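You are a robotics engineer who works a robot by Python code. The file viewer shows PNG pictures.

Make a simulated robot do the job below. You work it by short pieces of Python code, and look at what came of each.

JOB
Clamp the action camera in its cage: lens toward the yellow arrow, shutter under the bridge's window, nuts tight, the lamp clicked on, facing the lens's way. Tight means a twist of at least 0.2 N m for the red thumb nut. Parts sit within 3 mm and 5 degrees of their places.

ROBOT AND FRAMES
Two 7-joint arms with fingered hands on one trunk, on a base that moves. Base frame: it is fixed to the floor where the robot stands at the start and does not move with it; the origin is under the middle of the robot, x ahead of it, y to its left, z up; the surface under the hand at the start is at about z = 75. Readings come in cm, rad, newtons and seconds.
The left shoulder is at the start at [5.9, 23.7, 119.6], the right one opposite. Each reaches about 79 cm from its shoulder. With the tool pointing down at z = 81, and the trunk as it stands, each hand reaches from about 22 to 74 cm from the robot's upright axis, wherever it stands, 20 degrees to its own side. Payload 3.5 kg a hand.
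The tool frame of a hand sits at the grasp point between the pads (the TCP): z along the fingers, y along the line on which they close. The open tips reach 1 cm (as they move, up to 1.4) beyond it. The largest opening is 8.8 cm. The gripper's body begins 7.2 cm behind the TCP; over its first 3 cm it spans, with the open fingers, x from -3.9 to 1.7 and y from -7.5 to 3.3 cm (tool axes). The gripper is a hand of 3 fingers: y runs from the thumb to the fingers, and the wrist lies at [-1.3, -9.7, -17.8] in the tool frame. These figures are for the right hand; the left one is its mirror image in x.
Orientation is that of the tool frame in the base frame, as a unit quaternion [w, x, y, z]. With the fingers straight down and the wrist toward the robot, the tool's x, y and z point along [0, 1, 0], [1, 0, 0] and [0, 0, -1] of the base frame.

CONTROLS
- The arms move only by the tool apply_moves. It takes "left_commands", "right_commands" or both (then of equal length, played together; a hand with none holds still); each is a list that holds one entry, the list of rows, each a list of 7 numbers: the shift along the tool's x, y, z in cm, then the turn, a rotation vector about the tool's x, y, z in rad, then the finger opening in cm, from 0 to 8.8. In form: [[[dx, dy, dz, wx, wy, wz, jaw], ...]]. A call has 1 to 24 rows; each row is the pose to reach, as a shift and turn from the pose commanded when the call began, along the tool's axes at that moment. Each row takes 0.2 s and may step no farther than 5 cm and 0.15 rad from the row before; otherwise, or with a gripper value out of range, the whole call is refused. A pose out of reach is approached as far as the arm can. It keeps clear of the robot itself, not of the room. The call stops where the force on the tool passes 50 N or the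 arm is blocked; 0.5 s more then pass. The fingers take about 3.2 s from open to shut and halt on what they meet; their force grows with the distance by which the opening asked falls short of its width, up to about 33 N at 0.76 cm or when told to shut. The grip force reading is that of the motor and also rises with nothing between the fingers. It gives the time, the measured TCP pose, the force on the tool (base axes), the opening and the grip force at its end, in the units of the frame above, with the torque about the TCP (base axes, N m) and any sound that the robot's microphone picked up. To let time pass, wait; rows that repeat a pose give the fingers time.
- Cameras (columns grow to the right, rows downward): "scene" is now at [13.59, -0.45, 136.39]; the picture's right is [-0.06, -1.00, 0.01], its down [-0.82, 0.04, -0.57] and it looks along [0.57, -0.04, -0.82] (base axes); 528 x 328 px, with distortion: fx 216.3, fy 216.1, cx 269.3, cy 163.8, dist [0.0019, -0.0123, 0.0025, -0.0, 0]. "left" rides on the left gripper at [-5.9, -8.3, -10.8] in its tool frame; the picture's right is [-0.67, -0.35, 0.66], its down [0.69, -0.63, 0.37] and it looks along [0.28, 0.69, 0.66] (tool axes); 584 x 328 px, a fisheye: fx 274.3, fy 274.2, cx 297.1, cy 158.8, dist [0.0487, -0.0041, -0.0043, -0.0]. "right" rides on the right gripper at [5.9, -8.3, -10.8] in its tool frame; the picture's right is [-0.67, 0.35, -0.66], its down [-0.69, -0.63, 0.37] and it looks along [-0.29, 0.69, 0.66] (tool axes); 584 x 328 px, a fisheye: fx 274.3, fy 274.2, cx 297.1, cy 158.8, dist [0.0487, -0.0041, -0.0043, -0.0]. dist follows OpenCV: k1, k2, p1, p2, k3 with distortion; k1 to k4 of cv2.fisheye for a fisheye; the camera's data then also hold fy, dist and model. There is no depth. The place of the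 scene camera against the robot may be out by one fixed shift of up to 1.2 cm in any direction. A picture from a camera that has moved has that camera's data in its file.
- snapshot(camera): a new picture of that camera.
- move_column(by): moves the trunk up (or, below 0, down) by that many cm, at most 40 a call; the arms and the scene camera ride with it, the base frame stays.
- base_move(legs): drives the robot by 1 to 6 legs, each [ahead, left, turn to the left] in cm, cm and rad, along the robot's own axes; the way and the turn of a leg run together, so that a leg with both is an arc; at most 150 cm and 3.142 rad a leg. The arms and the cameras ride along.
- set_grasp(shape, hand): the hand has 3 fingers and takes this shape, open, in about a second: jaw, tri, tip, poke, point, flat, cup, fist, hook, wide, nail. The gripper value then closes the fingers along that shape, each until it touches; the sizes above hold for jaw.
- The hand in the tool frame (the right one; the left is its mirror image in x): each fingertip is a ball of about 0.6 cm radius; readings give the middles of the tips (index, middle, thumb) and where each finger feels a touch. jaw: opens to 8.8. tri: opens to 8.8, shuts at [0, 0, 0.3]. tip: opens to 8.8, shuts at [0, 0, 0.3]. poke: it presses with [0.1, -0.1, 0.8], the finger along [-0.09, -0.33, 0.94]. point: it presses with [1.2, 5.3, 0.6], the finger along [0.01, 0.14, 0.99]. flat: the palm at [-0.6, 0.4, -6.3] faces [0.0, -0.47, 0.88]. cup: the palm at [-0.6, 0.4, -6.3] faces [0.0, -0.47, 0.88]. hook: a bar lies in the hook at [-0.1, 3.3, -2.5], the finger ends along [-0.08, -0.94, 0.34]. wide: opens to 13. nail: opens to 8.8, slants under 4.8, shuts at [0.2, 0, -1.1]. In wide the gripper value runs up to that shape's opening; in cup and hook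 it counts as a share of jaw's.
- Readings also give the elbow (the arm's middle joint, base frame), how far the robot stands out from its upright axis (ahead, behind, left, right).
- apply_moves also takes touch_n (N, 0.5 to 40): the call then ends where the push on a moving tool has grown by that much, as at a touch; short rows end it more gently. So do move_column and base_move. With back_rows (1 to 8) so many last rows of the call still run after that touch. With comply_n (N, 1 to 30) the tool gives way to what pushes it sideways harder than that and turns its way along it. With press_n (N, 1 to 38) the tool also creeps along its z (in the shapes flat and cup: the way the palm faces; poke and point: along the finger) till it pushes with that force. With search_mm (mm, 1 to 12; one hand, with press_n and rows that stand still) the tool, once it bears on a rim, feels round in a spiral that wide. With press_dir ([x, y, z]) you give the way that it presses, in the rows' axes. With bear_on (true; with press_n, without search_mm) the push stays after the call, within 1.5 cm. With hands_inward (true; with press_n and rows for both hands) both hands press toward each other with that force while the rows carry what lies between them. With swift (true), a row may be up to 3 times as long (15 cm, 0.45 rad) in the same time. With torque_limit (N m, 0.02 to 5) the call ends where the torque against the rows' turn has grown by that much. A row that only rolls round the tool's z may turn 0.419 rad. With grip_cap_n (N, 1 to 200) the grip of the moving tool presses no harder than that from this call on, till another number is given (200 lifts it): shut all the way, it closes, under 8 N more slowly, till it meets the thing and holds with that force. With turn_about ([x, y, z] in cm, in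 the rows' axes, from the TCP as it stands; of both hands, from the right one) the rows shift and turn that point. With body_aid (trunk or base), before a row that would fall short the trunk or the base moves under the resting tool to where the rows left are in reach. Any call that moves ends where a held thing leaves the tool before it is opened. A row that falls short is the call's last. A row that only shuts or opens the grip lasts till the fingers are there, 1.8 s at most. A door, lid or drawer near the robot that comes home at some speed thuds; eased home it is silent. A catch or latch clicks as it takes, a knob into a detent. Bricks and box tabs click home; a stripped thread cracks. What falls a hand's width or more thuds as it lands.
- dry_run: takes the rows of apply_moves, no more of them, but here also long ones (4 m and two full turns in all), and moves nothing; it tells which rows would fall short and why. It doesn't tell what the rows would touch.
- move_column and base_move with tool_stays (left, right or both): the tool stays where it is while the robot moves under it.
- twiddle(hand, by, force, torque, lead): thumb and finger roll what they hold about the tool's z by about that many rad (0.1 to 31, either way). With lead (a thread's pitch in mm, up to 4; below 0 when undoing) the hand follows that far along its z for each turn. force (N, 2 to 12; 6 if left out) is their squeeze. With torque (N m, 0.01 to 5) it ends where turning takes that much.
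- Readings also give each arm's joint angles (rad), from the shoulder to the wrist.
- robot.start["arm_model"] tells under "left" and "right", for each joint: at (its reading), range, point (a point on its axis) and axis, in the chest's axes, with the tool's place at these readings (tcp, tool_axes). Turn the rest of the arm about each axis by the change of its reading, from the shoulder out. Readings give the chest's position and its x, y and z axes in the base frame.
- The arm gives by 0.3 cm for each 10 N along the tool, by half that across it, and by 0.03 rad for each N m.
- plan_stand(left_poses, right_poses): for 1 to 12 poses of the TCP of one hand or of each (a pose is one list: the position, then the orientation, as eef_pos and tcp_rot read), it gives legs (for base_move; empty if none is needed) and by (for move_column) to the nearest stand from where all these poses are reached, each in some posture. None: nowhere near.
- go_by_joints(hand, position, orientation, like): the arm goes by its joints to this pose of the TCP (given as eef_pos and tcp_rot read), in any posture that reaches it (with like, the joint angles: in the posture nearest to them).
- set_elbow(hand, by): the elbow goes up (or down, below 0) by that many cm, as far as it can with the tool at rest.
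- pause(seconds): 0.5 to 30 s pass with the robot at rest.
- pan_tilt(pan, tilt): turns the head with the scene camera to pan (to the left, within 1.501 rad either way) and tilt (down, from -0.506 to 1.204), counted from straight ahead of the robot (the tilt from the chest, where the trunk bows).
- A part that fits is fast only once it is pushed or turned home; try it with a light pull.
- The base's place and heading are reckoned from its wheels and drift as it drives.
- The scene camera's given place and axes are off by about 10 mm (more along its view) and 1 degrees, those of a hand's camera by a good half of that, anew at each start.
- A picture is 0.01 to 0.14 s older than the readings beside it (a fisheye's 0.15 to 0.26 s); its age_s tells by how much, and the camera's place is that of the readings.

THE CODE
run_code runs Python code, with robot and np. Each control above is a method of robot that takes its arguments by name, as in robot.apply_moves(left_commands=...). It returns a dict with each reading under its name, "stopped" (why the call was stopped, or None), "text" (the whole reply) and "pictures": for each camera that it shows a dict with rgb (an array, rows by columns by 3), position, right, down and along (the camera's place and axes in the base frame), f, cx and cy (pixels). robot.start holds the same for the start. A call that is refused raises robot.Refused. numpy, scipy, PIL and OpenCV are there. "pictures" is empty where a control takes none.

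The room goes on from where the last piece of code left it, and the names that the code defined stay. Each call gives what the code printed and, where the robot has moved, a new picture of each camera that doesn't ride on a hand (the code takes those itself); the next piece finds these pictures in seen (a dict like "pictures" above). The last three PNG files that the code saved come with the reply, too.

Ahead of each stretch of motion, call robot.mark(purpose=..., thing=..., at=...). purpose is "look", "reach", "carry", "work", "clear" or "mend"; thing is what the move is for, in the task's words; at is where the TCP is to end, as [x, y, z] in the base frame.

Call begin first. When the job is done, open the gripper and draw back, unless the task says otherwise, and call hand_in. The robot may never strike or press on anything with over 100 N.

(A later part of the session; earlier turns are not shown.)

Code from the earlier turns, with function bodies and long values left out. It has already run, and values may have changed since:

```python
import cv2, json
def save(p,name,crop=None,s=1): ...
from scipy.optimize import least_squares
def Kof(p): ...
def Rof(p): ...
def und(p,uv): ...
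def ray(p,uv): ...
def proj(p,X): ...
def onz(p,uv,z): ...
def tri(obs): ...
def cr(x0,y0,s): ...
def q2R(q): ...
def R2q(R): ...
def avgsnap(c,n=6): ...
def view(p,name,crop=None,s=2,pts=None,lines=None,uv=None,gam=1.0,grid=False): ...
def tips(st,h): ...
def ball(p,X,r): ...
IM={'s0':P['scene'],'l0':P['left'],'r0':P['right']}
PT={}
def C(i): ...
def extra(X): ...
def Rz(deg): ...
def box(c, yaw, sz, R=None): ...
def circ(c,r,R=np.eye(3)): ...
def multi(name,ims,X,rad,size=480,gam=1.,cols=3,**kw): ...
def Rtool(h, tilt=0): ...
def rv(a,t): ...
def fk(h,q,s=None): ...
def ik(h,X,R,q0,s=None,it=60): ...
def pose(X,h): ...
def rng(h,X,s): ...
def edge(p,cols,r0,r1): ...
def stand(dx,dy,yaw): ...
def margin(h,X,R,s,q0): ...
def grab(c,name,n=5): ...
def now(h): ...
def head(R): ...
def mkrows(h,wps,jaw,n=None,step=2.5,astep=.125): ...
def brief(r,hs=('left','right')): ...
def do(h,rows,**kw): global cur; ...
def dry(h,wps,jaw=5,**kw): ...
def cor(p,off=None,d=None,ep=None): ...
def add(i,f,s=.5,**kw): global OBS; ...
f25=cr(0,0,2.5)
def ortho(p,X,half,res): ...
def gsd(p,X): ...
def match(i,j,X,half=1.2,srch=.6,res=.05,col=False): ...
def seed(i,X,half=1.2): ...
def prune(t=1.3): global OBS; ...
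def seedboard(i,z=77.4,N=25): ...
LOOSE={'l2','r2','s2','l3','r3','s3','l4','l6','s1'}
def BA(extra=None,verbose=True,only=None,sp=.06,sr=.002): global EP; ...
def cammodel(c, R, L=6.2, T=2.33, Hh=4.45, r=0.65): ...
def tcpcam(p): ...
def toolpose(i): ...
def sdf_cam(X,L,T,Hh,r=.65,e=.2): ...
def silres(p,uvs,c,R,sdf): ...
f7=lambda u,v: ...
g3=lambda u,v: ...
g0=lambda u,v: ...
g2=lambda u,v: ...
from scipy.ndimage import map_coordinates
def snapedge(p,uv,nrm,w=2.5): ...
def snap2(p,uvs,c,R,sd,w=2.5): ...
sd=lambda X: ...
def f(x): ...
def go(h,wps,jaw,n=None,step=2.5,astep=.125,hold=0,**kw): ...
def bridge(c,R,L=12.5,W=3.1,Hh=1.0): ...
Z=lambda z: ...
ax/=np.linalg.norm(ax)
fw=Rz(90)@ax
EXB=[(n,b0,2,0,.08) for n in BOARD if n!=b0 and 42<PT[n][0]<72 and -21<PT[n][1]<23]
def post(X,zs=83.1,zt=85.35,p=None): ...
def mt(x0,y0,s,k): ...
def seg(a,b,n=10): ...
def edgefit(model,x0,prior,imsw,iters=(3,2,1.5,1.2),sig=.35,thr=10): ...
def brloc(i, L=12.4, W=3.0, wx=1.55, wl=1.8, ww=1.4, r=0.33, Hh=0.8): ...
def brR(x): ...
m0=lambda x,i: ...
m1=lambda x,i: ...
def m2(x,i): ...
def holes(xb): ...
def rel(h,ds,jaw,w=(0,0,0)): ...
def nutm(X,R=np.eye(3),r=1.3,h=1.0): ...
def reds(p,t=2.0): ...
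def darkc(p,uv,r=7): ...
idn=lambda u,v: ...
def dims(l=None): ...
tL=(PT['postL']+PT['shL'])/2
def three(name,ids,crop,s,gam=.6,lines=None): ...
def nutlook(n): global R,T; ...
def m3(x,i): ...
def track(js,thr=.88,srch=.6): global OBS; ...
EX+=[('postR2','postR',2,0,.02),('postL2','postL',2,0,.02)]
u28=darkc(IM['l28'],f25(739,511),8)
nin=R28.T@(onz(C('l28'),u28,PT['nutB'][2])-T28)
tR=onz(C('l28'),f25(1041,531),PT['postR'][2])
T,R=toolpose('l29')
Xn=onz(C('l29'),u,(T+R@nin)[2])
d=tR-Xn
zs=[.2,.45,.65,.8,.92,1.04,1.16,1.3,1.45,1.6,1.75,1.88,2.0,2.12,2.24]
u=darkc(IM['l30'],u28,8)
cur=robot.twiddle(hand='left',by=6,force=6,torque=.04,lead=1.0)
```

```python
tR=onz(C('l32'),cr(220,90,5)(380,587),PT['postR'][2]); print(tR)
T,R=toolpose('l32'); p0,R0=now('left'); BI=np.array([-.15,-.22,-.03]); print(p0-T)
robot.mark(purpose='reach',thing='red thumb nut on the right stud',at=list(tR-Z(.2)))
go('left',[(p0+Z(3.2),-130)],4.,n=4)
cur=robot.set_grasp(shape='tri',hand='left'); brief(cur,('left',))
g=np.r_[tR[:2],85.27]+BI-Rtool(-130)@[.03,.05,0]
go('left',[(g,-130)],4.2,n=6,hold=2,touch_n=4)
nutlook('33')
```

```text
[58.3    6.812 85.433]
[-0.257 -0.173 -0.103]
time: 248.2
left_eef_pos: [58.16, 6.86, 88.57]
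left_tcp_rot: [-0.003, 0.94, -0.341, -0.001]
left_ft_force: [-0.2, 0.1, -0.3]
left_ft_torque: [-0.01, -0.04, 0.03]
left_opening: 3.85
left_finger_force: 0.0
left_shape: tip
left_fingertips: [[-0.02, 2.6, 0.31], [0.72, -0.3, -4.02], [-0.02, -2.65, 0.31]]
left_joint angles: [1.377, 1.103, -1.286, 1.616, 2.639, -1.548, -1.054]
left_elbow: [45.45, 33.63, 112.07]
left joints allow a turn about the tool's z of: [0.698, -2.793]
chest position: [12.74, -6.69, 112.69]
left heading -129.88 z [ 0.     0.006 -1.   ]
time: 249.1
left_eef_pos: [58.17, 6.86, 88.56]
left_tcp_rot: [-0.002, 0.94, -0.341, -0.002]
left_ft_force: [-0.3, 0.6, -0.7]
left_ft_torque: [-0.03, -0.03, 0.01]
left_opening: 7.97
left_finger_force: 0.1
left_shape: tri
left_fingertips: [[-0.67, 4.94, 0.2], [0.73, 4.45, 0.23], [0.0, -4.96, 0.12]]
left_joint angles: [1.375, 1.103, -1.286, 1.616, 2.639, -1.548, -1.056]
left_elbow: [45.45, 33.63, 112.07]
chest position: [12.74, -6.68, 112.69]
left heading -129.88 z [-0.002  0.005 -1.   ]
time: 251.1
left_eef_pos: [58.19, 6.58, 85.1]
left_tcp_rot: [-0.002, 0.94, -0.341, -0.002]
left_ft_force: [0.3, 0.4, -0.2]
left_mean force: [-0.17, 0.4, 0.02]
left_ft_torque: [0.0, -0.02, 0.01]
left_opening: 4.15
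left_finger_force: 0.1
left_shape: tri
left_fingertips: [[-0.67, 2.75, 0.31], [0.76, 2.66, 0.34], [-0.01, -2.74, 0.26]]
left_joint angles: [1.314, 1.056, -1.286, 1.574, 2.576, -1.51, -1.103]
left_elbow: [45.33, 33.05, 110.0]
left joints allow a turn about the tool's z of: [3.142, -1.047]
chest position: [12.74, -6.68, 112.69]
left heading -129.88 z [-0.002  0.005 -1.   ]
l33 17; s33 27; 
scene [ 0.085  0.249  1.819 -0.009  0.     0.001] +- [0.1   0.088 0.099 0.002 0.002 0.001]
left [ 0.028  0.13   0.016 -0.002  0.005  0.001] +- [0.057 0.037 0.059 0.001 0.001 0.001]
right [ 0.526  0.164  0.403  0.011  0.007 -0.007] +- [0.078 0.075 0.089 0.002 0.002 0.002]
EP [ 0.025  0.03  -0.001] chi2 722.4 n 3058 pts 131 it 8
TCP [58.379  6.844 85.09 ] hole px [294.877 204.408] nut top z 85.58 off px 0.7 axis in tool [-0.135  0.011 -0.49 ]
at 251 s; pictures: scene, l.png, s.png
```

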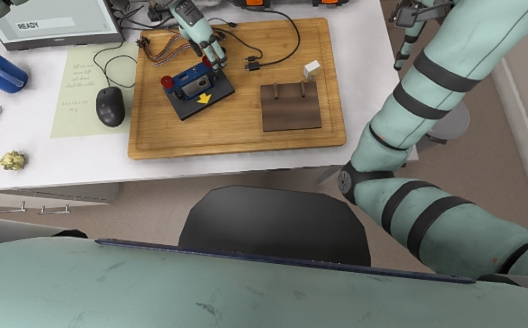

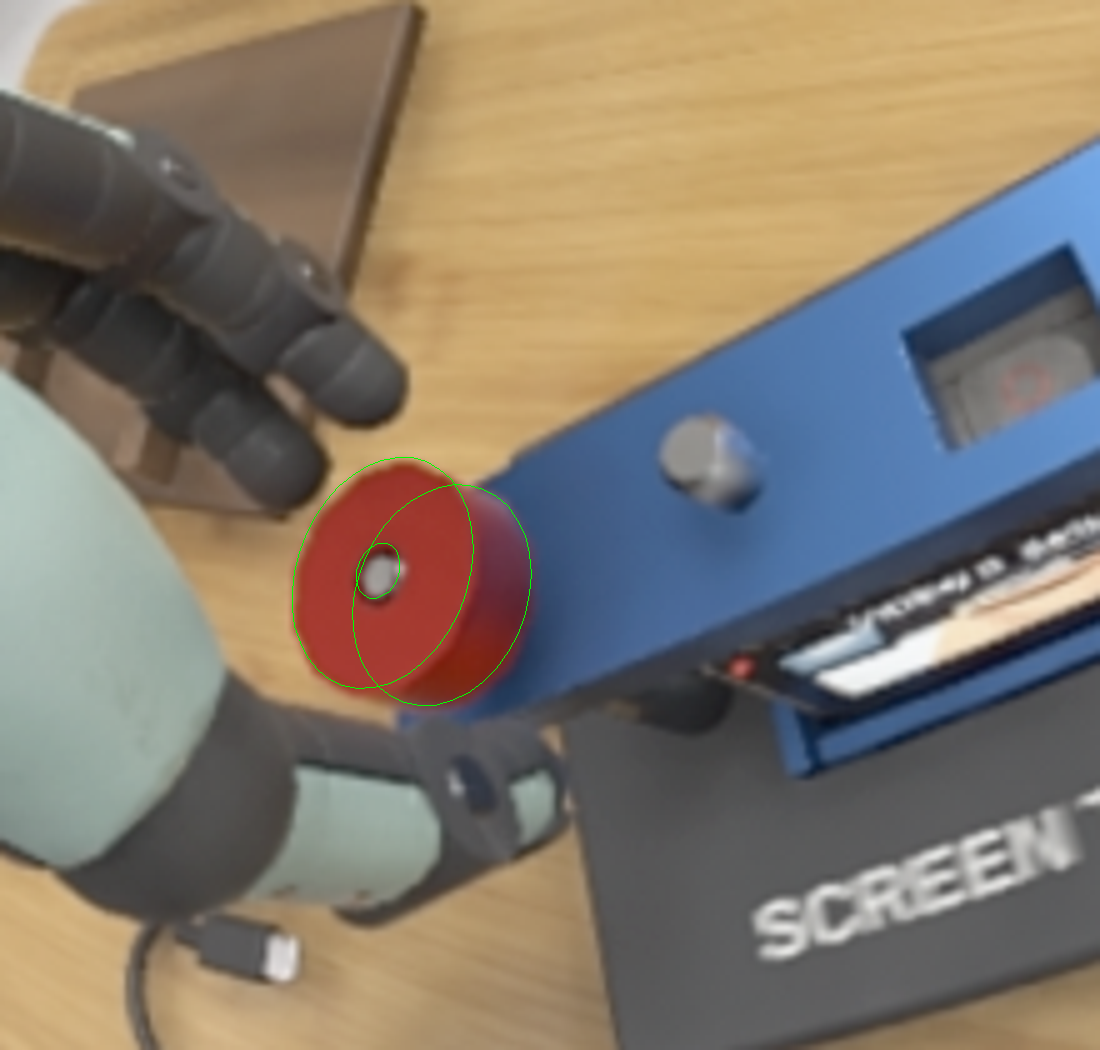

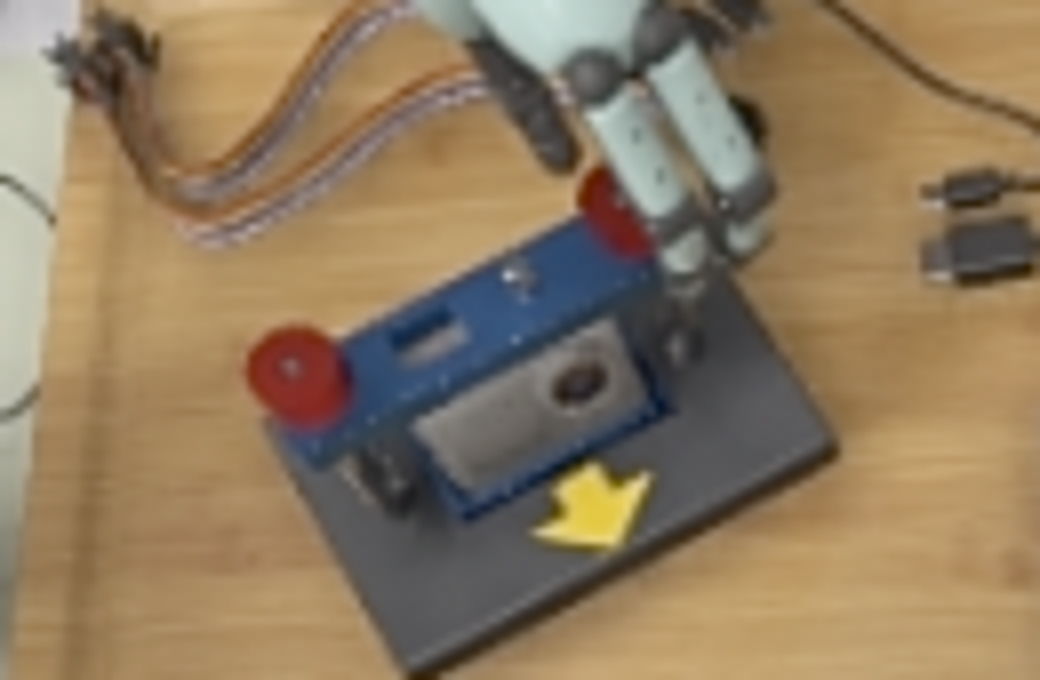

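```python
robot.mark(purpose='work',thing='red thumb nut on the right stud',at=list(tR-Z(.2)))
do('left',[[0,0,-.1,0,0,0,0.],[0,0,-.1,0,0,0,0.]],grip_cap_n=26)
def cagepose(i,ref='s29'):
    X=np.array([54.5,10.5,78.6]); A,_=ortho(C(ref),X,9,.06); B,_=ortho(C(i),X,9,.06)
    g=np.arange(-9,9+1e-6,.06); a,b=np.meshgrid(g,g); P_=np.stack([X[0]-b-55.65,X[1]-a-11.15],-1); u=P_@ax[:2]; v=P_@fw[:2]
    m=((v>1.8)&(v<6.2)&(np.abs(u)<8.3)).astype(np.uint8)
    M=np.eye(2,3,dtype=np.float32); cc_,M=cv2.findTransformECC(A[...,0].astype(np.float32),B[...,0].astype(np.float32),M,cv2.MOTION_EUCLIDEAN,(3,200,1e-6),m,5)
    c=np.array([150,150.]); s_=M@np.r_[c,1]-c; print('cage: cc',round(cc_,3),'dyaw',round(-np.degrees(np.arctan2(M[1,0],M[0,0])),2),'shift',(-s_[::-1]*.06).round(2))
if cur['left_opening']>1.2:
    do('left',[[0,0,0,0,0,.04*k,0.] for k in range(1,11)]+[[0,0,0,0,0,.4,0.]]*2,torque_limit=.28)
nutlook('34'); cagepose('s33'); cagepose('s34')
```

```text
time: 251.9
left_eef_pos: [58.2, 6.73, 85.36]
left_tcp_rot: [0.003, 0.939, -0.344, -0.001]
left_ft_force: [-1.1, -0.3, 0.5]
left_ft_torque: [-0.04, 0.05, -0.01]
left_opening: 2.59
left_finger_force: 0.1
left_shape: tri
left_fingertips: [[-0.69, 1.89, 0.33], [0.81, 1.76, 0.28], [-0.02, -1.93, 0.31]]
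left_joint angles: [1.312, 1.059, -1.281, 1.578, 2.587, -1.515, -1.112]
left_elbow: [45.68, 33.32, 109.69]
left joints allow a turn about the tool's z of: [3.316, -1.047]
chest position: [12.74, -6.68, 112.69]
left heading -130.24 z [-0.004 -0.005 -1.   ]
time: 254.6
left_eef_pos: [58.25, 6.67, 85.34]
left_tcp_rot: [0.003, 0.854, -0.521, 0.0]
left_ft_force: [2.5, -0.1, 0.8]
left_mean force: [2.61, 0.38, 0.08]
left_ft_torque: [-0.06, 0.03, 0.11]
left_opening: 1.48
left_finger_force: 25.9
left_shape: tri
left_fingertips: [[-0.72, 1.33, 0.28], [0.94, 1.17, 0.37], [-0.18, -1.54, 0.17]]
left_touch: [[-0.5, 1.23, 0.29], [0.74, 1.06, 0.56], [-0.18, -1.22, 0.14]]
left_joint angles: [1.386, 0.948, -1.332, 1.454, 2.709, -1.822, -1.292]
left_elbow: [47.53, 30.12, 109.65]
left joints allow a turn about the tool's z of: [2.793, -1.571]
chest position: [12.81, -6.63, 112.58]
left heading -152.77 z [-0.003 -0.005 -1.   ]
l34 6; s34 30; 
scene [ 0.09   0.244  1.818 -0.009  0.     0.001] +- [0.1   0.088 0.098 0.002 0.002 0.001]
left [ 0.028  0.13   0.016 -0.002  0.005  0.001] +- [0.057 0.037 0.059 0.001 0.001 0.001]
right [ 0.527  0.163  0.404  0.011  0.007 -0.007] +- [0.078 0.075 0.089 0.002 0.002 0.002]
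EP [ 0.025  0.032 -0.001] chi2 731.3 n 3118 pts 131 it 8
TCP [58.391  6.885 85.27 ] hole px [298.175 208.039] nut top z 85.34 off px 3.1 axis in tool [-0.087  0.093 -0.07 ]
cage: cc 0.998 dyaw -0.05 shift [0.01 0.  ]
cage: cc 0.995 dyaw 0.0 shift [0.01 0.01]
at 255 s; pictures: scene, l.png, s.png
```

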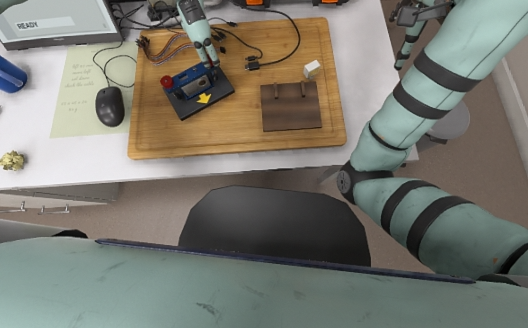

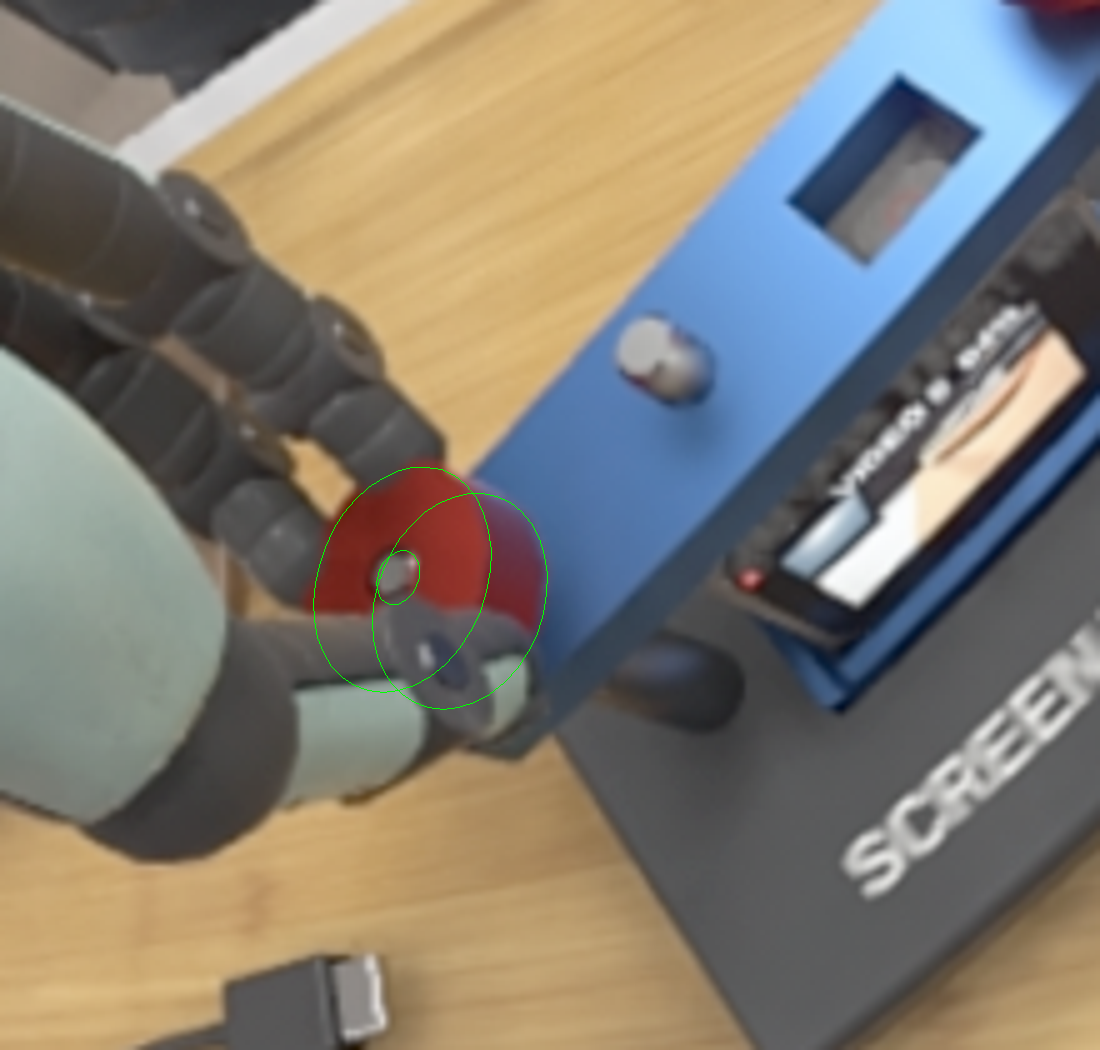

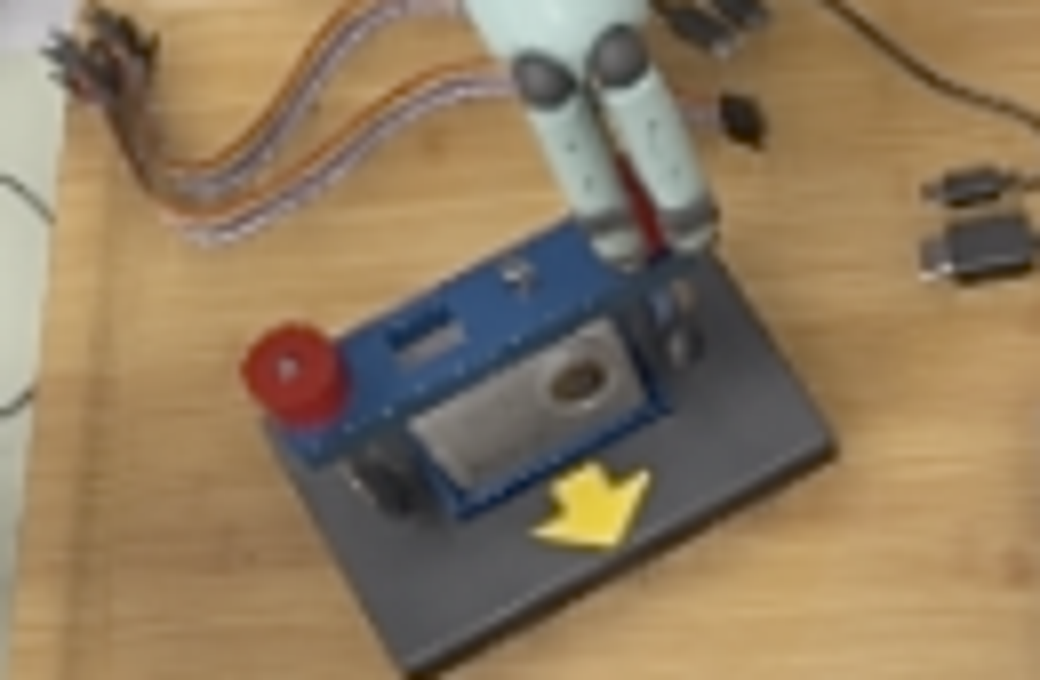

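```python
do('left',[[0,0,0,0,0,.04*k,0.] for k in range(1,13)]+[[0,0,0,0,0,.48,0.]]*2,torque_limit=.18)
nutlook('35'); cagepose('s35')
```

```text
time: 257.9
left_eef_pos: [57.9, 6.45, 85.29]
left_tcp_rot: [0.007, 0.739, -0.673, -0.002]
left_ft_force: [-6.6, -2.9, -1.7]
left_ft_torque: [-0.07, 0.0, 0.04]
left_opening: 0.91
left_finger_force: 25.9
left_shape: tri
left_fingertips: [[-0.74, 0.57, 0.12], [1.09, 0.83, 0.23], [0.93, 0.48, -0.52]]
left_touch: [[-0.64, 0.25, 0.07], -, -]
left_joint angles: [1.435, 0.846, -1.372, 1.386, 2.782, -2.089, -1.431]
left_elbow: [48.94, 27.18, 109.86]
left joints allow a turn about the tool's z of: [2.443, -1.92]
chest position: [12.71, -6.73, 112.52]
stopped in row 11 (left hand): the torque grew by the amount asked; the commanded pose is now the measured one
left heading -174.65 z [-0.012 -0.008 -1.   ]
l35 8; s35 33; 
scene [ 0.09   0.239  1.818 -0.009  0.     0.001] +- [0.099 0.087 0.098 0.002 0.002 0.001]
left [ 0.025  0.131  0.015 -0.002  0.005  0.001] +- [0.057 0.037 0.059 0.001 0.001 0.001]
right [ 0.528  0.159  0.401  0.011  0.007 -0.007] +- [0.078 0.075 0.089 0.002 0.002 0.002]
EP [ 0.028  0.036 -0.001] chi2 747.9 n 3192 pts 132 it 8
TCP [57.989  6.671 85.207] hole px [305.682 215.655] nut top z 85.0 off px 5.5 axis in tool [-0.223 -0.304  0.202]
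cage: cc 0.972 dyaw 3.65 shift [ 0.44 -0.02]
at 258 s; pictures: scene, l.png, s.png
```

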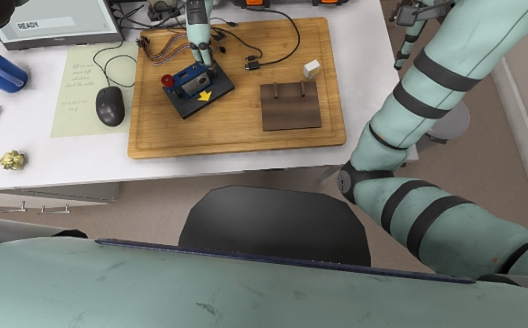

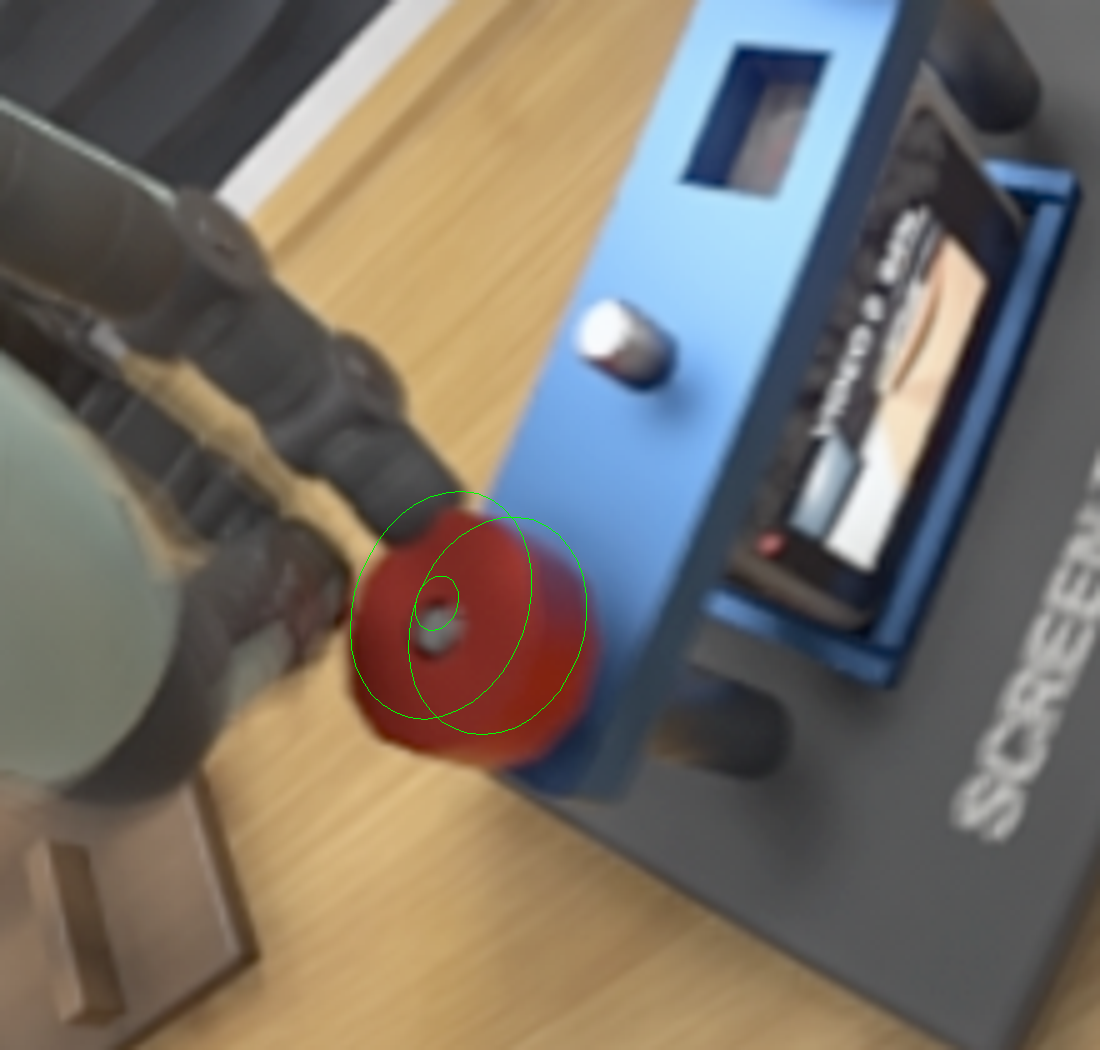

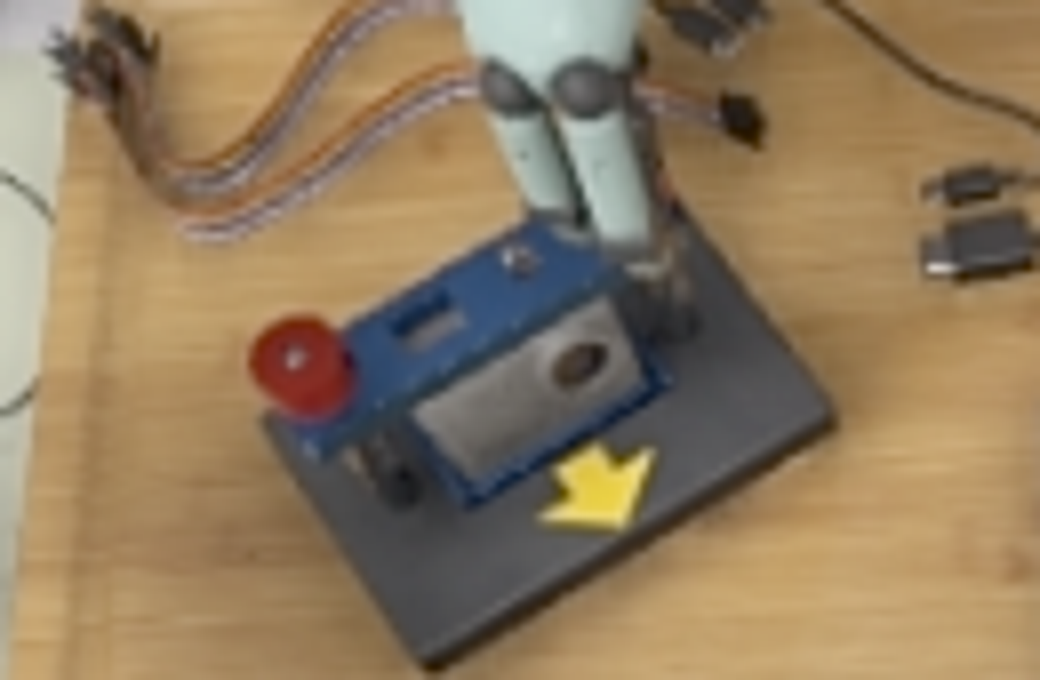

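```python
p0,R0=now('left')
robot.mark(purpose='mend',thing='red thumb nut on the right stud',at=list(p0+Z(2.5)))
do('left',[[.1,.3,-.05,0,0,0,0.],[.25,.55,-.5,0,0,0,0.],[.25,.55,-1.5,0,0,-.1,0.]]+[[.2-.08*k,.4-.25*k,-2.5,0,0,-.1-.12*k,4.2] for k in range(1,7)]+[[-.28,-1.1,-2.5,0,0,-.82,4.2]]*4)
nutlook('36'); cagepose('s36')
view(C('l36'),'l.png',(220,20,540,300),4,gam=.7)
```

```text
time: 259.3
left_eef_pos: [57.57, 6.22, 86.28]
left_tcp_rot: [0.006, 0.759, -0.651, -0.001]
left_ft_force: [0.3, -0.2, 0.4]
left_ft_torque: [0.01, 0.01, 0.0]
left_opening: 0.17
left_finger_force: 26.6
left_shape: tri
left_fingertips: [[-0.38, -0.05, 0.02], [0.65, 0.94, 0.43], [0.4, 0.61, -0.32]]
left_joint angles: [1.445, 0.88, -1.361, 1.433, 2.791, -2.051, -1.382]
left_elbow: [48.71, 27.78, 110.58]
left joints allow a turn about the tool's z of: [2.618, -1.92]
chest position: [12.77, -6.57, 112.52]
stopped in row 3 (left hand): the held thing left the tool; the commanded pose is now the measured one
left heading -171.24 z [-0.009 -0.008 -1.   ]
l36 1; s36 37; 
scene [ 0.099  0.238  1.814 -0.009  0.     0.001] +- [0.098 0.086 0.098 0.002 0.001 0.001]
left [ 0.029  0.131  0.019 -0.002  0.005  0.001] +- [0.057 0.037 0.058 0.001 0.001 0.001]
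right [ 0.532  0.163  0.403  0.011  0.007 -0.007] +- [0.078 0.075 0.089 0.002 0.002 0.002]
EP [ 0.026  0.037 -0.001] chi2 761.6 n 3266 pts 132 it 8
TCP [57.596  6.692 86.233] hole px [306.637 212.787] nut top z 86.26 off px 3.5 axis in tool [-0.124 -0.699 -0.036]
cage: cc 0.974 dyaw 4.16 shift [ 0.51 -0.02]
at 259 s; pictures: scene, s.png, l.png
```

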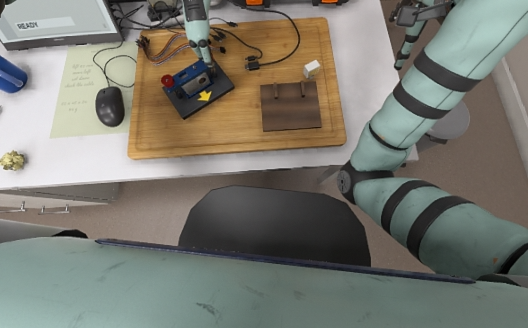

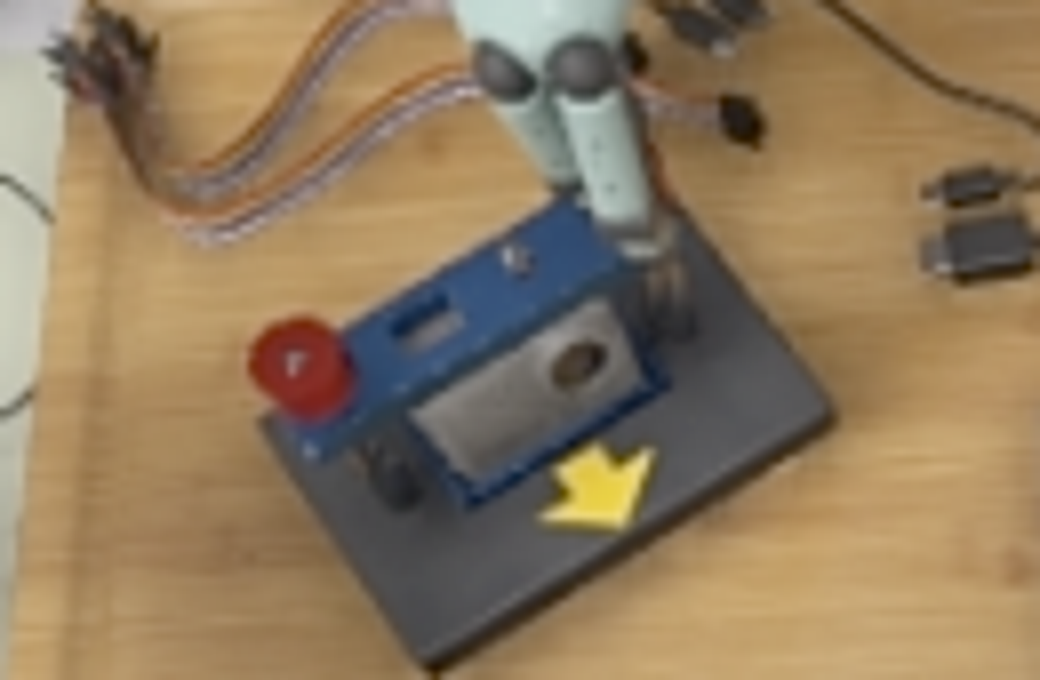

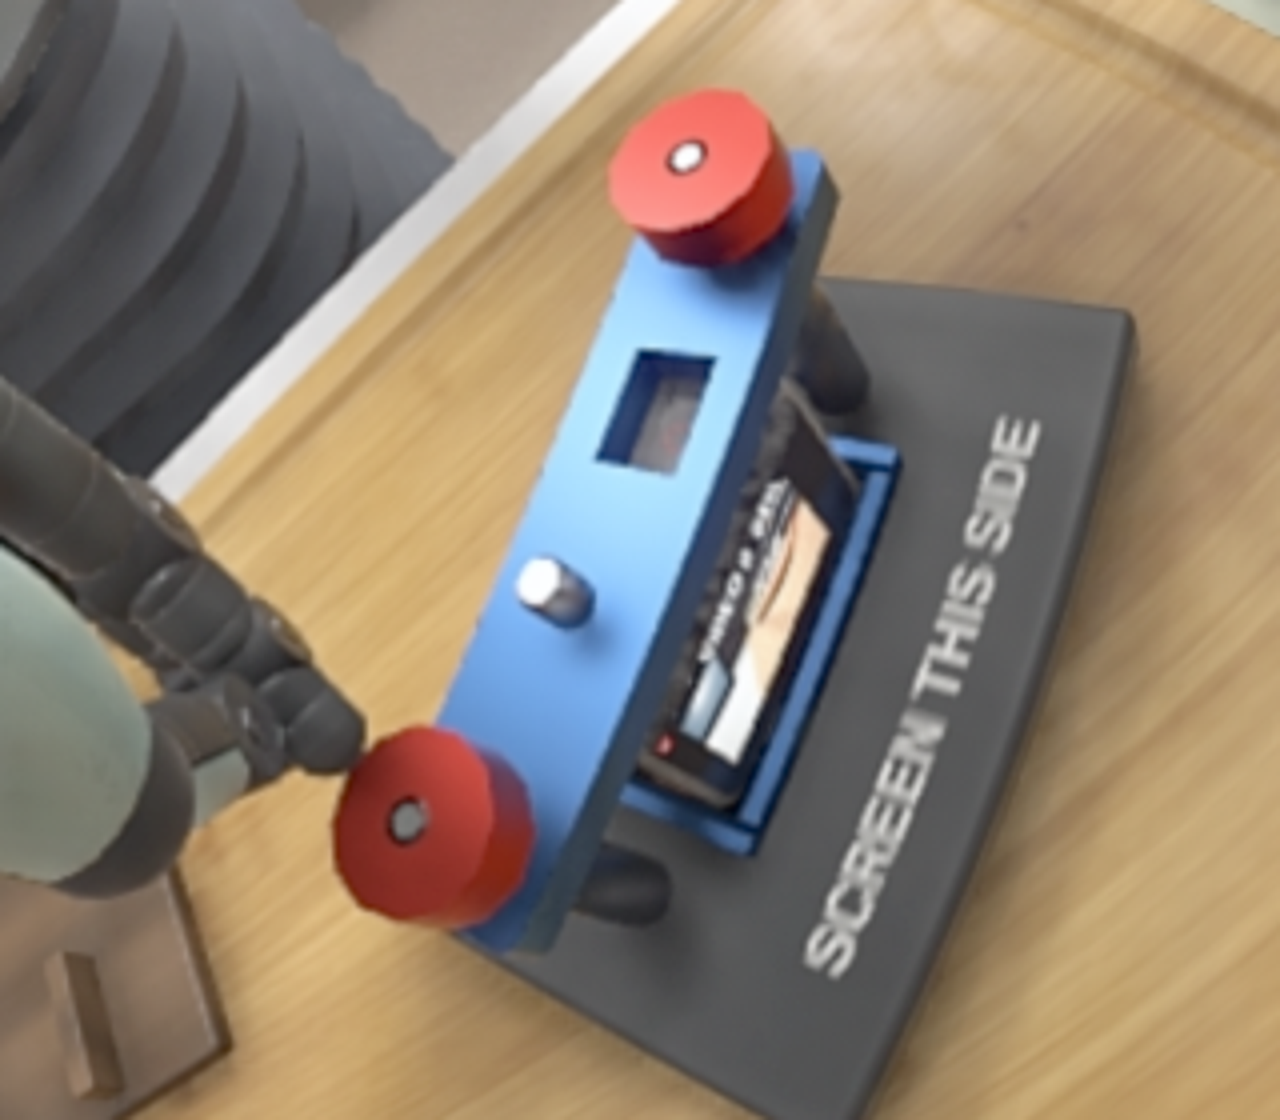

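```python
def redness(p):
    a=p['rgb'].astype(float); return a[...,0]/(a.sum(2)+1)
def nutphase(i,X,rr=1.27,show=False):
    p=C(i); best=None
    def model(x,_):
        out=[]
        for k in range(12):
            a0,a1=np.radians(x[3]+30*k),np.radians(x[3]+30*k+30); A=np.array([np.cos(a0),np.sin(a0),0])*x[4];B=np.array([np.cos(a1),np.sin(a1),0])*x[4]
            out.append(x[:3]+seg(A+(B-A)*.1,A+(B-A)*.9,5))
        return out
    th=np.radians(np.arange(0,360,2.5)); c=np.array(X,float)
    for it in range(3):
        ring=c+rr*np.c_[np.cos(th),np.sin(th),0*th]; uv=proj(p,ring); tg=np.gradient(uv,axis=0); n=np.c_[tg[:,1],-tg[:,0]]; n/=np.linalg.norm(n,axis=1,keepdims=True)
        o,q=snapedge(p,uv,n,3 if it==0 else 2); inner=proj(p,c+(rr-.22)*np.c_[np.cos(th),np.sin(th),0*th]); ok=(q>10)&(map_coordinates(redness(p),inner.T[::-1],order=1)>.45)
        Y=np.array([onz(p,u,c[2]) for u in o[ok]])-c; a=np.arctan2(Y[:,1],Y[:,0]); r_=np.hypot(Y[:,0],Y[:,1])
        A=np.c_[np.ones(len(a)),np.cos(a),np.sin(a),np.cos(12*a),np.sin(12*a),np.cos(2*a),np.sin(2*a)]
        s=least_squares(lambda z:np.r_[A@z-r_,z[5:]],np.r_[rr,np.zeros(6)],loss='soft_l1',f_scale=.015).x; c[:2]+=s[1:3]; rr=s[0]
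    ph=np.degrees(np.arctan2(s[4],s[3]))/12
    print(i,'centre',c,'r',round(rr,3),'phase',round(ph%30,1),'amp',round(np.hypot(s[3],s[4]),4),'n',ok.sum()); return c,ph
f44=cr(220,20,4)
tR2=onz(C('l36'),f44(408,821),85.45); tL2=onz(C('l36'),f44(686,157),85.45); print(tR2,tL2,np.linalg.norm(tR2-tL2),np.degrees(np.arctan2(*(tL2-tR2)[1::-1])))
for i in ['l30','l31','l32','l33','l34']: nutphase(i,np.r_[tR[:2],85.86 if i=='l30' else 85.52])
nutphase('l36',np.r_[tR2[:2],85.5])
print('left nut'); nutphase('l25',np.r_[tL[:2],85.5])
for i in ['l26','l29']: nutphase(i,np.r_[PT['postL2'][:2],85.5])
nutphase('l36',np.r_[tL2[:2],85.5])
```

```text
[58.769  7.199 85.45 ] [52.35  15.374 85.45 ] 10.394100339402199 128.13878397463668
l30 centre [58.282  6.941 85.86 ] r 1.257 phase 18.4 amp 0.0133 n 91
l31 centre [58.316  6.921 85.52 ] r 1.264 phase 2.6 amp 0.0082 n 124
l32 centre [58.316  6.903 85.52 ] r 1.262 phase 6.8 amp 0.0117 n 113
l33 centre [58.319  6.912 85.52 ] r 1.265 phase 6.5 amp 0.0123 n 138
l34 centre [58.288  6.994 85.52 ] r 1.255 phase 1.9 amp 0.016 n 75
l36 centre [58.796  7.224 85.5  ] r 1.307 phase 1.7 amp 0.0123 n 137
left nut
l25 centre [53.446 15.185 85.5  ] r 1.274 phase 29.6 amp 0.0166 n 127
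l26 centre [53.092 15.496 85.5  ] r 1.257 phase 7.4 amp 0.0112 n 123
l29 centre [53.067 15.401 85.5  ] r 1.282 phase 7.8 amp 0.0132 n 140
l36 centre [52.407 15.371 85.5  ] r 1.34 phase 13.5 amp 0.0128 n 141
at 259 s; pictures: none, as the robot has not moved
```

```python
LOOSE|={'l35','l36','s35'}
tR2=np.array([58.95,7.15,85.45]); p0,R0=now('left')
g=np.r_[tR2[:2],85.1]+BI
rows=mkrows('left',[(g+Z(2.3),-155),(g+Z(2.0),-142)],5.,n=9)
do('left',rows+[rows[-1]]*2)
grab('left','l37');grab('scene','s37'); track(['l37','s37']); BA(EX+EXB,False); cagepose('s37')
c,ph=nutphase('l37',np.r_[tR2[:2],85.52]); tS=c
view(C('l37'),'l.png',(220,20,540,300),4,gam=.7,lines=nutm(c,r=1.25))
```

```text
time: 261.7
left_eef_pos: [58.7, 6.95, 87.16]
left_tcp_rot: [0.001, 0.898, -0.441, -0.002]
left_ft_force: [0.2, -0.1, -0.7]
left_mean force: [-0.07, -0.03, -0.2]
left_ft_torque: [0.04, 0.0, 0.03]
left_opening: 4.96
left_finger_force: 0.1
left_shape: tri
left_fingertips: [[-0.73, 3.13, 0.39], [0.71, 3.07, 0.33], [0.01, -3.16, 0.31]]
left_joint angles: [1.381, 1.014, -1.295, 1.499, 2.7, -1.735, -1.182]
left_elbow: [46.74, 31.59, 111.08]
left joints allow a turn about the tool's z of: [2.967, -1.396]
chest position: [12.77, -6.56, 112.52]
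left heading -142.31 z [-0.004 -0.    -1.   ]
l37 13; s37 28; 
scene [ 0.095  0.227  1.811 -0.009  0.     0.001] +- [0.098 0.086 0.098 0.002 0.001 0.001]
left [ 0.026  0.131  0.02  -0.002  0.005  0.001] +- [0.057 0.037 0.059 0.001 0.001 0.001]
right [ 0.535  0.16   0.404  0.011  0.007 -0.007] +- [0.078 0.075 0.089 0.002 0.002 0.002]
EP [ 0.028  0.039 -0.001] chi2 783.3 n 3338 pts 132 it 8
cage: cc 0.992 dyaw 3.88 shift [ 0.54 -0.04]
l37 centre [59.071  7.13  85.52 ] r 1.265 phase 29.2 amp 0.0114 n 144
at 262 s; pictures: scene, l.png
```

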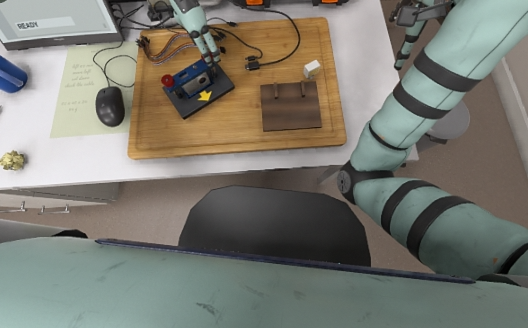

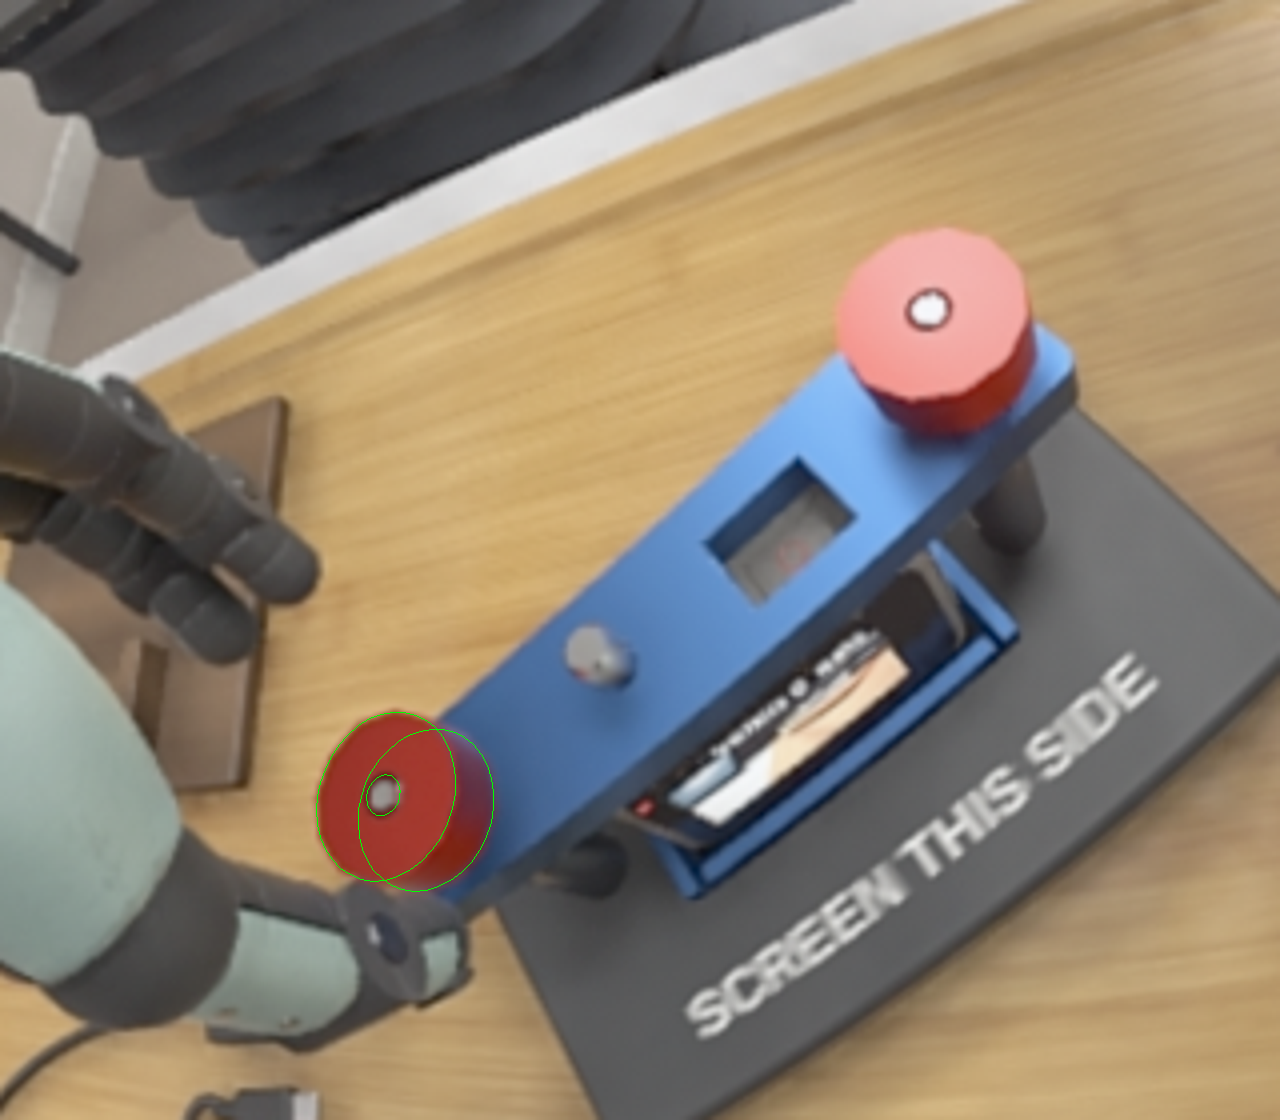

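```python
T,R=toolpose('l37'); p0,R0=now('left')
robot.mark(purpose='work',thing='red thumb nut on the right stud',at=[tS[0],tS[1],85.1])
d=np.r_[tS[:2],85.12]-R@[.02,.17,0]-T
do('left',rel('left',[d*[1,1,f_] for f_ in (.2,.5,.8,1,1)],3.6),touch_n=4)
do('left',[[0,0,0,0,0,0,0.]]*2,grip_cap_n=30)
def tq(n=3):
    global cur
    v=[cur['left_ft_torque'][2]]
    for k in range(n-1): cur=robot.pause(seconds=.5); v.append(cur['left_ft_torque'][2])
    print('TZ',v,'F',cur['left_ft_force'],'tips',cur['left_fingertips']); return np.mean(v)
grab('left','l38');grab('scene','s38'); track(['l38','s38']); BA(EX+EXB,False); cagepose('s38'); print(toolpose('l38')[0]); nutphase('l38',tS)
view(C('l38'),'l.png',(240,140,380,280),7,gam=.7,pts=toolpose('l38')[0]+np.array(cur['left_fingertips'])@toolpose('l38')[1].T)
```

```text
time: 263.0
left_eef_pos: [59.17, 7.11, 85.23]
left_tcp_rot: [0.001, 0.898, -0.441, -0.002]
left_ft_force: [-0.1, -0.3, -0.4]
left_ft_torque: [-0.02, 0.05, 0.05]
left_opening: 3.43
left_finger_force: 0.1
left_shape: tri
left_fingertips: [[-0.65, 2.28, 0.32], [0.68, 2.4, 0.35], [-0.01, -2.41, 0.3]]
left_joint angles: [1.349, 0.984, -1.293, 1.454, 2.672, -1.726, -1.216]
left_elbow: [46.83, 31.13, 109.3]
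left joints allow a turn about the tool's z of: [2.967, -1.396]
chest position: [12.77, -6.55, 112.52]
left heading -142.31 z [-0.004 -0.    -1.   ]
time: 264.8
left_eef_pos: [59.11, 7.16, 85.24]
left_tcp_rot: [0.003, 0.898, -0.44, -0.001]
left_ft_force: [-1.0, -2.7, -0.4]
left_mean force: [-0.54, -0.26, -0.13]
left_ft_torque: [-0.09, -0.01, 0.08]
left_opening: 1.56
left_finger_force: 30.2
left_shape: tri
left_fingertips: [[-0.75, 1.57, 0.33], [0.3, 1.74, 0.31], [-0.17, -1.29, 0.2]]
left_touch: [[-0.49, 1.33, 0.28], [0.22, 1.46, 0.43], [-0.03, -0.92, 0.17]]
left_joint angles: [1.347, 0.984, -1.293, 1.456, 2.67, -1.723, -1.216]
left_elbow: [46.83, 31.13, 109.3]
left joints allow a turn about the tool's z of: [2.967, -1.396]
chest position: [12.77, -6.58, 112.52]
left heading -142.21 z [-0.004 -0.005 -1.   ]
l38 12; s38 28; 
scene [ 0.088  0.235  1.813 -0.009  0.     0.001] +- [0.098 0.085 0.098 0.002 0.001 0.001]
left [ 0.027  0.134  0.022 -0.002  0.005  0.001] +- [0.057 0.037 0.059 0.001 0.001 0.001]
right [ 0.534  0.159  0.401  0.011  0.007 -0.007] +- [0.078 0.075 0.089 0.002 0.002 0.002]
EP [ 0.026  0.038 -0.001] chi2 797.0 n 3412 pts 132 it 9
cage: cc 0.992 dyaw 3.9 shift [ 0.53 -0.03]
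[59.26   7.208 85.158]
l38 centre [59.094  7.171 85.52 ] r 1.234 phase 4.7 amp 0.0006 n 81
at 265 s; pictures: scene, l.png
```

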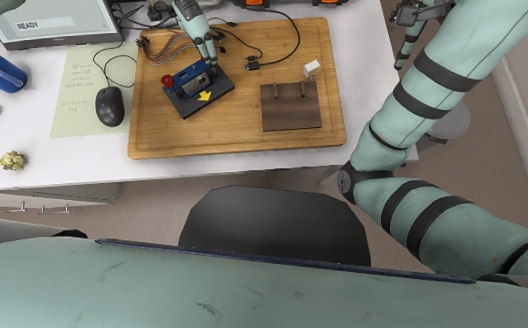

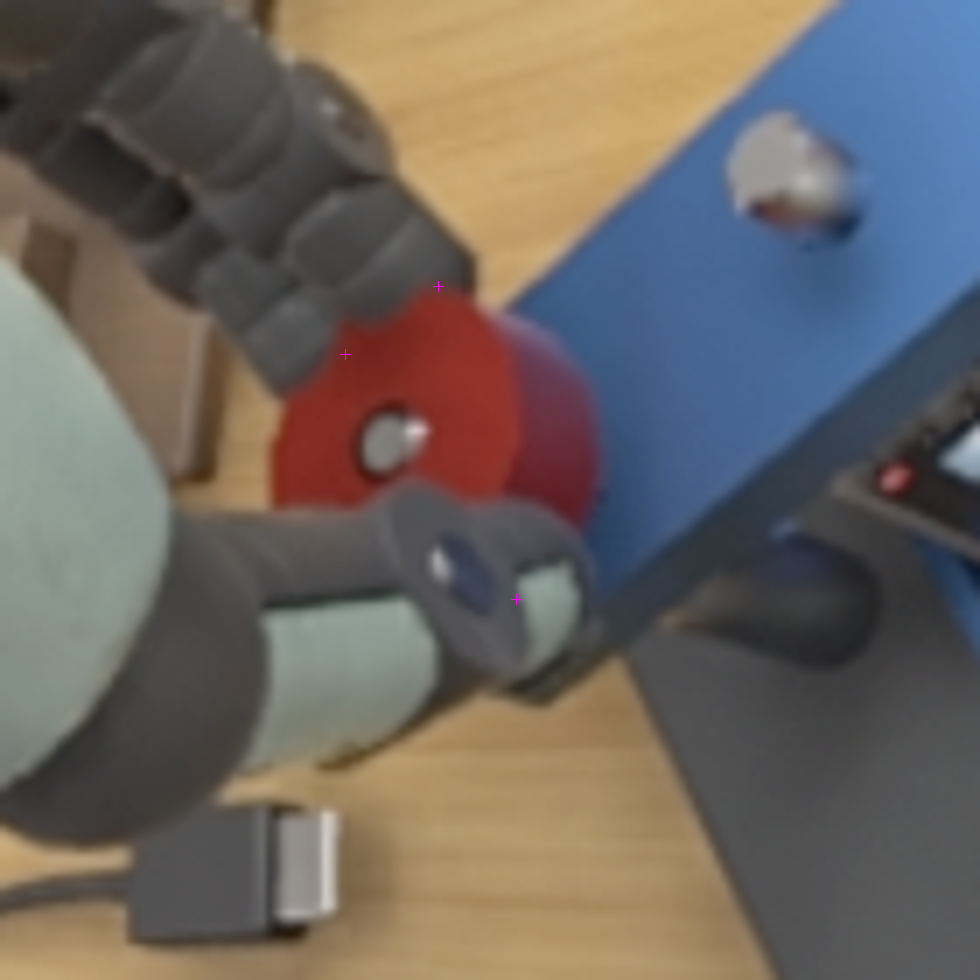

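```python
def twist(a,lim):
    n=max(2,int(round(a/.03))); global cur
    cur=robot.apply_moves(left_commands=[[[0,0,0,0,0,a*k/n,0.] for k in range(1,n+1)]+[[0,0,0,0,0,a,0.]]],torque_limit=lim,turn_about=[.05,.15,0])
    print(cur['stopped'],round(head(now('left')[1]),1),cur['left_eef_pos'],'F',cur['left_ft_force'],'T',cur['left_ft_torque'],cur['left_finger_force'],'tips',cur['left_fingertips'],[l for l in cur['text'].split('\n') if 'touch' in l or 'sound' in l])
twist(.1,.17)
if not cur['stopped'] and cur['left_ft_torque'][2]<.2 and cur['left_fingertips'][2][2]>.05: twist(.06,.1)
```

```text
None -147.8 [59.11, 7.21, 85.22] F [-3.0, 2.1, 1.1] T [-0.08, 0.09, 0.05] 29.7 tips [[-0.66, 1.47, 0.3], [0.63, 1.58, 0.29], [-0.28, -1.29, 0.19]] ['left_touch: [[-0.5, 1.35, 0.22], [0.47, 1.3, 0.47], [-0.18, -1.03, 0.3]]']
stopped in row 3 (left hand): the torque grew by the amount asked; the commanded pose is now the measured one -150.7 [59.14, 6.99, 85.13] F [-0.2, -1.7, -1.1] T [-0.09, 0.02, 0.24] 29.8 tips [[-0.8, 1.52, 0.3], [0.57, 1.59, 0.34], [-0.38, -1.34, 0.18]] ['left_touch: [[-0.72, 1.19, 0.32], [0.36, 1.35, 0.63], [-0.31, -0.98, 0.21]]']
at 267 s; pictures: scene
```

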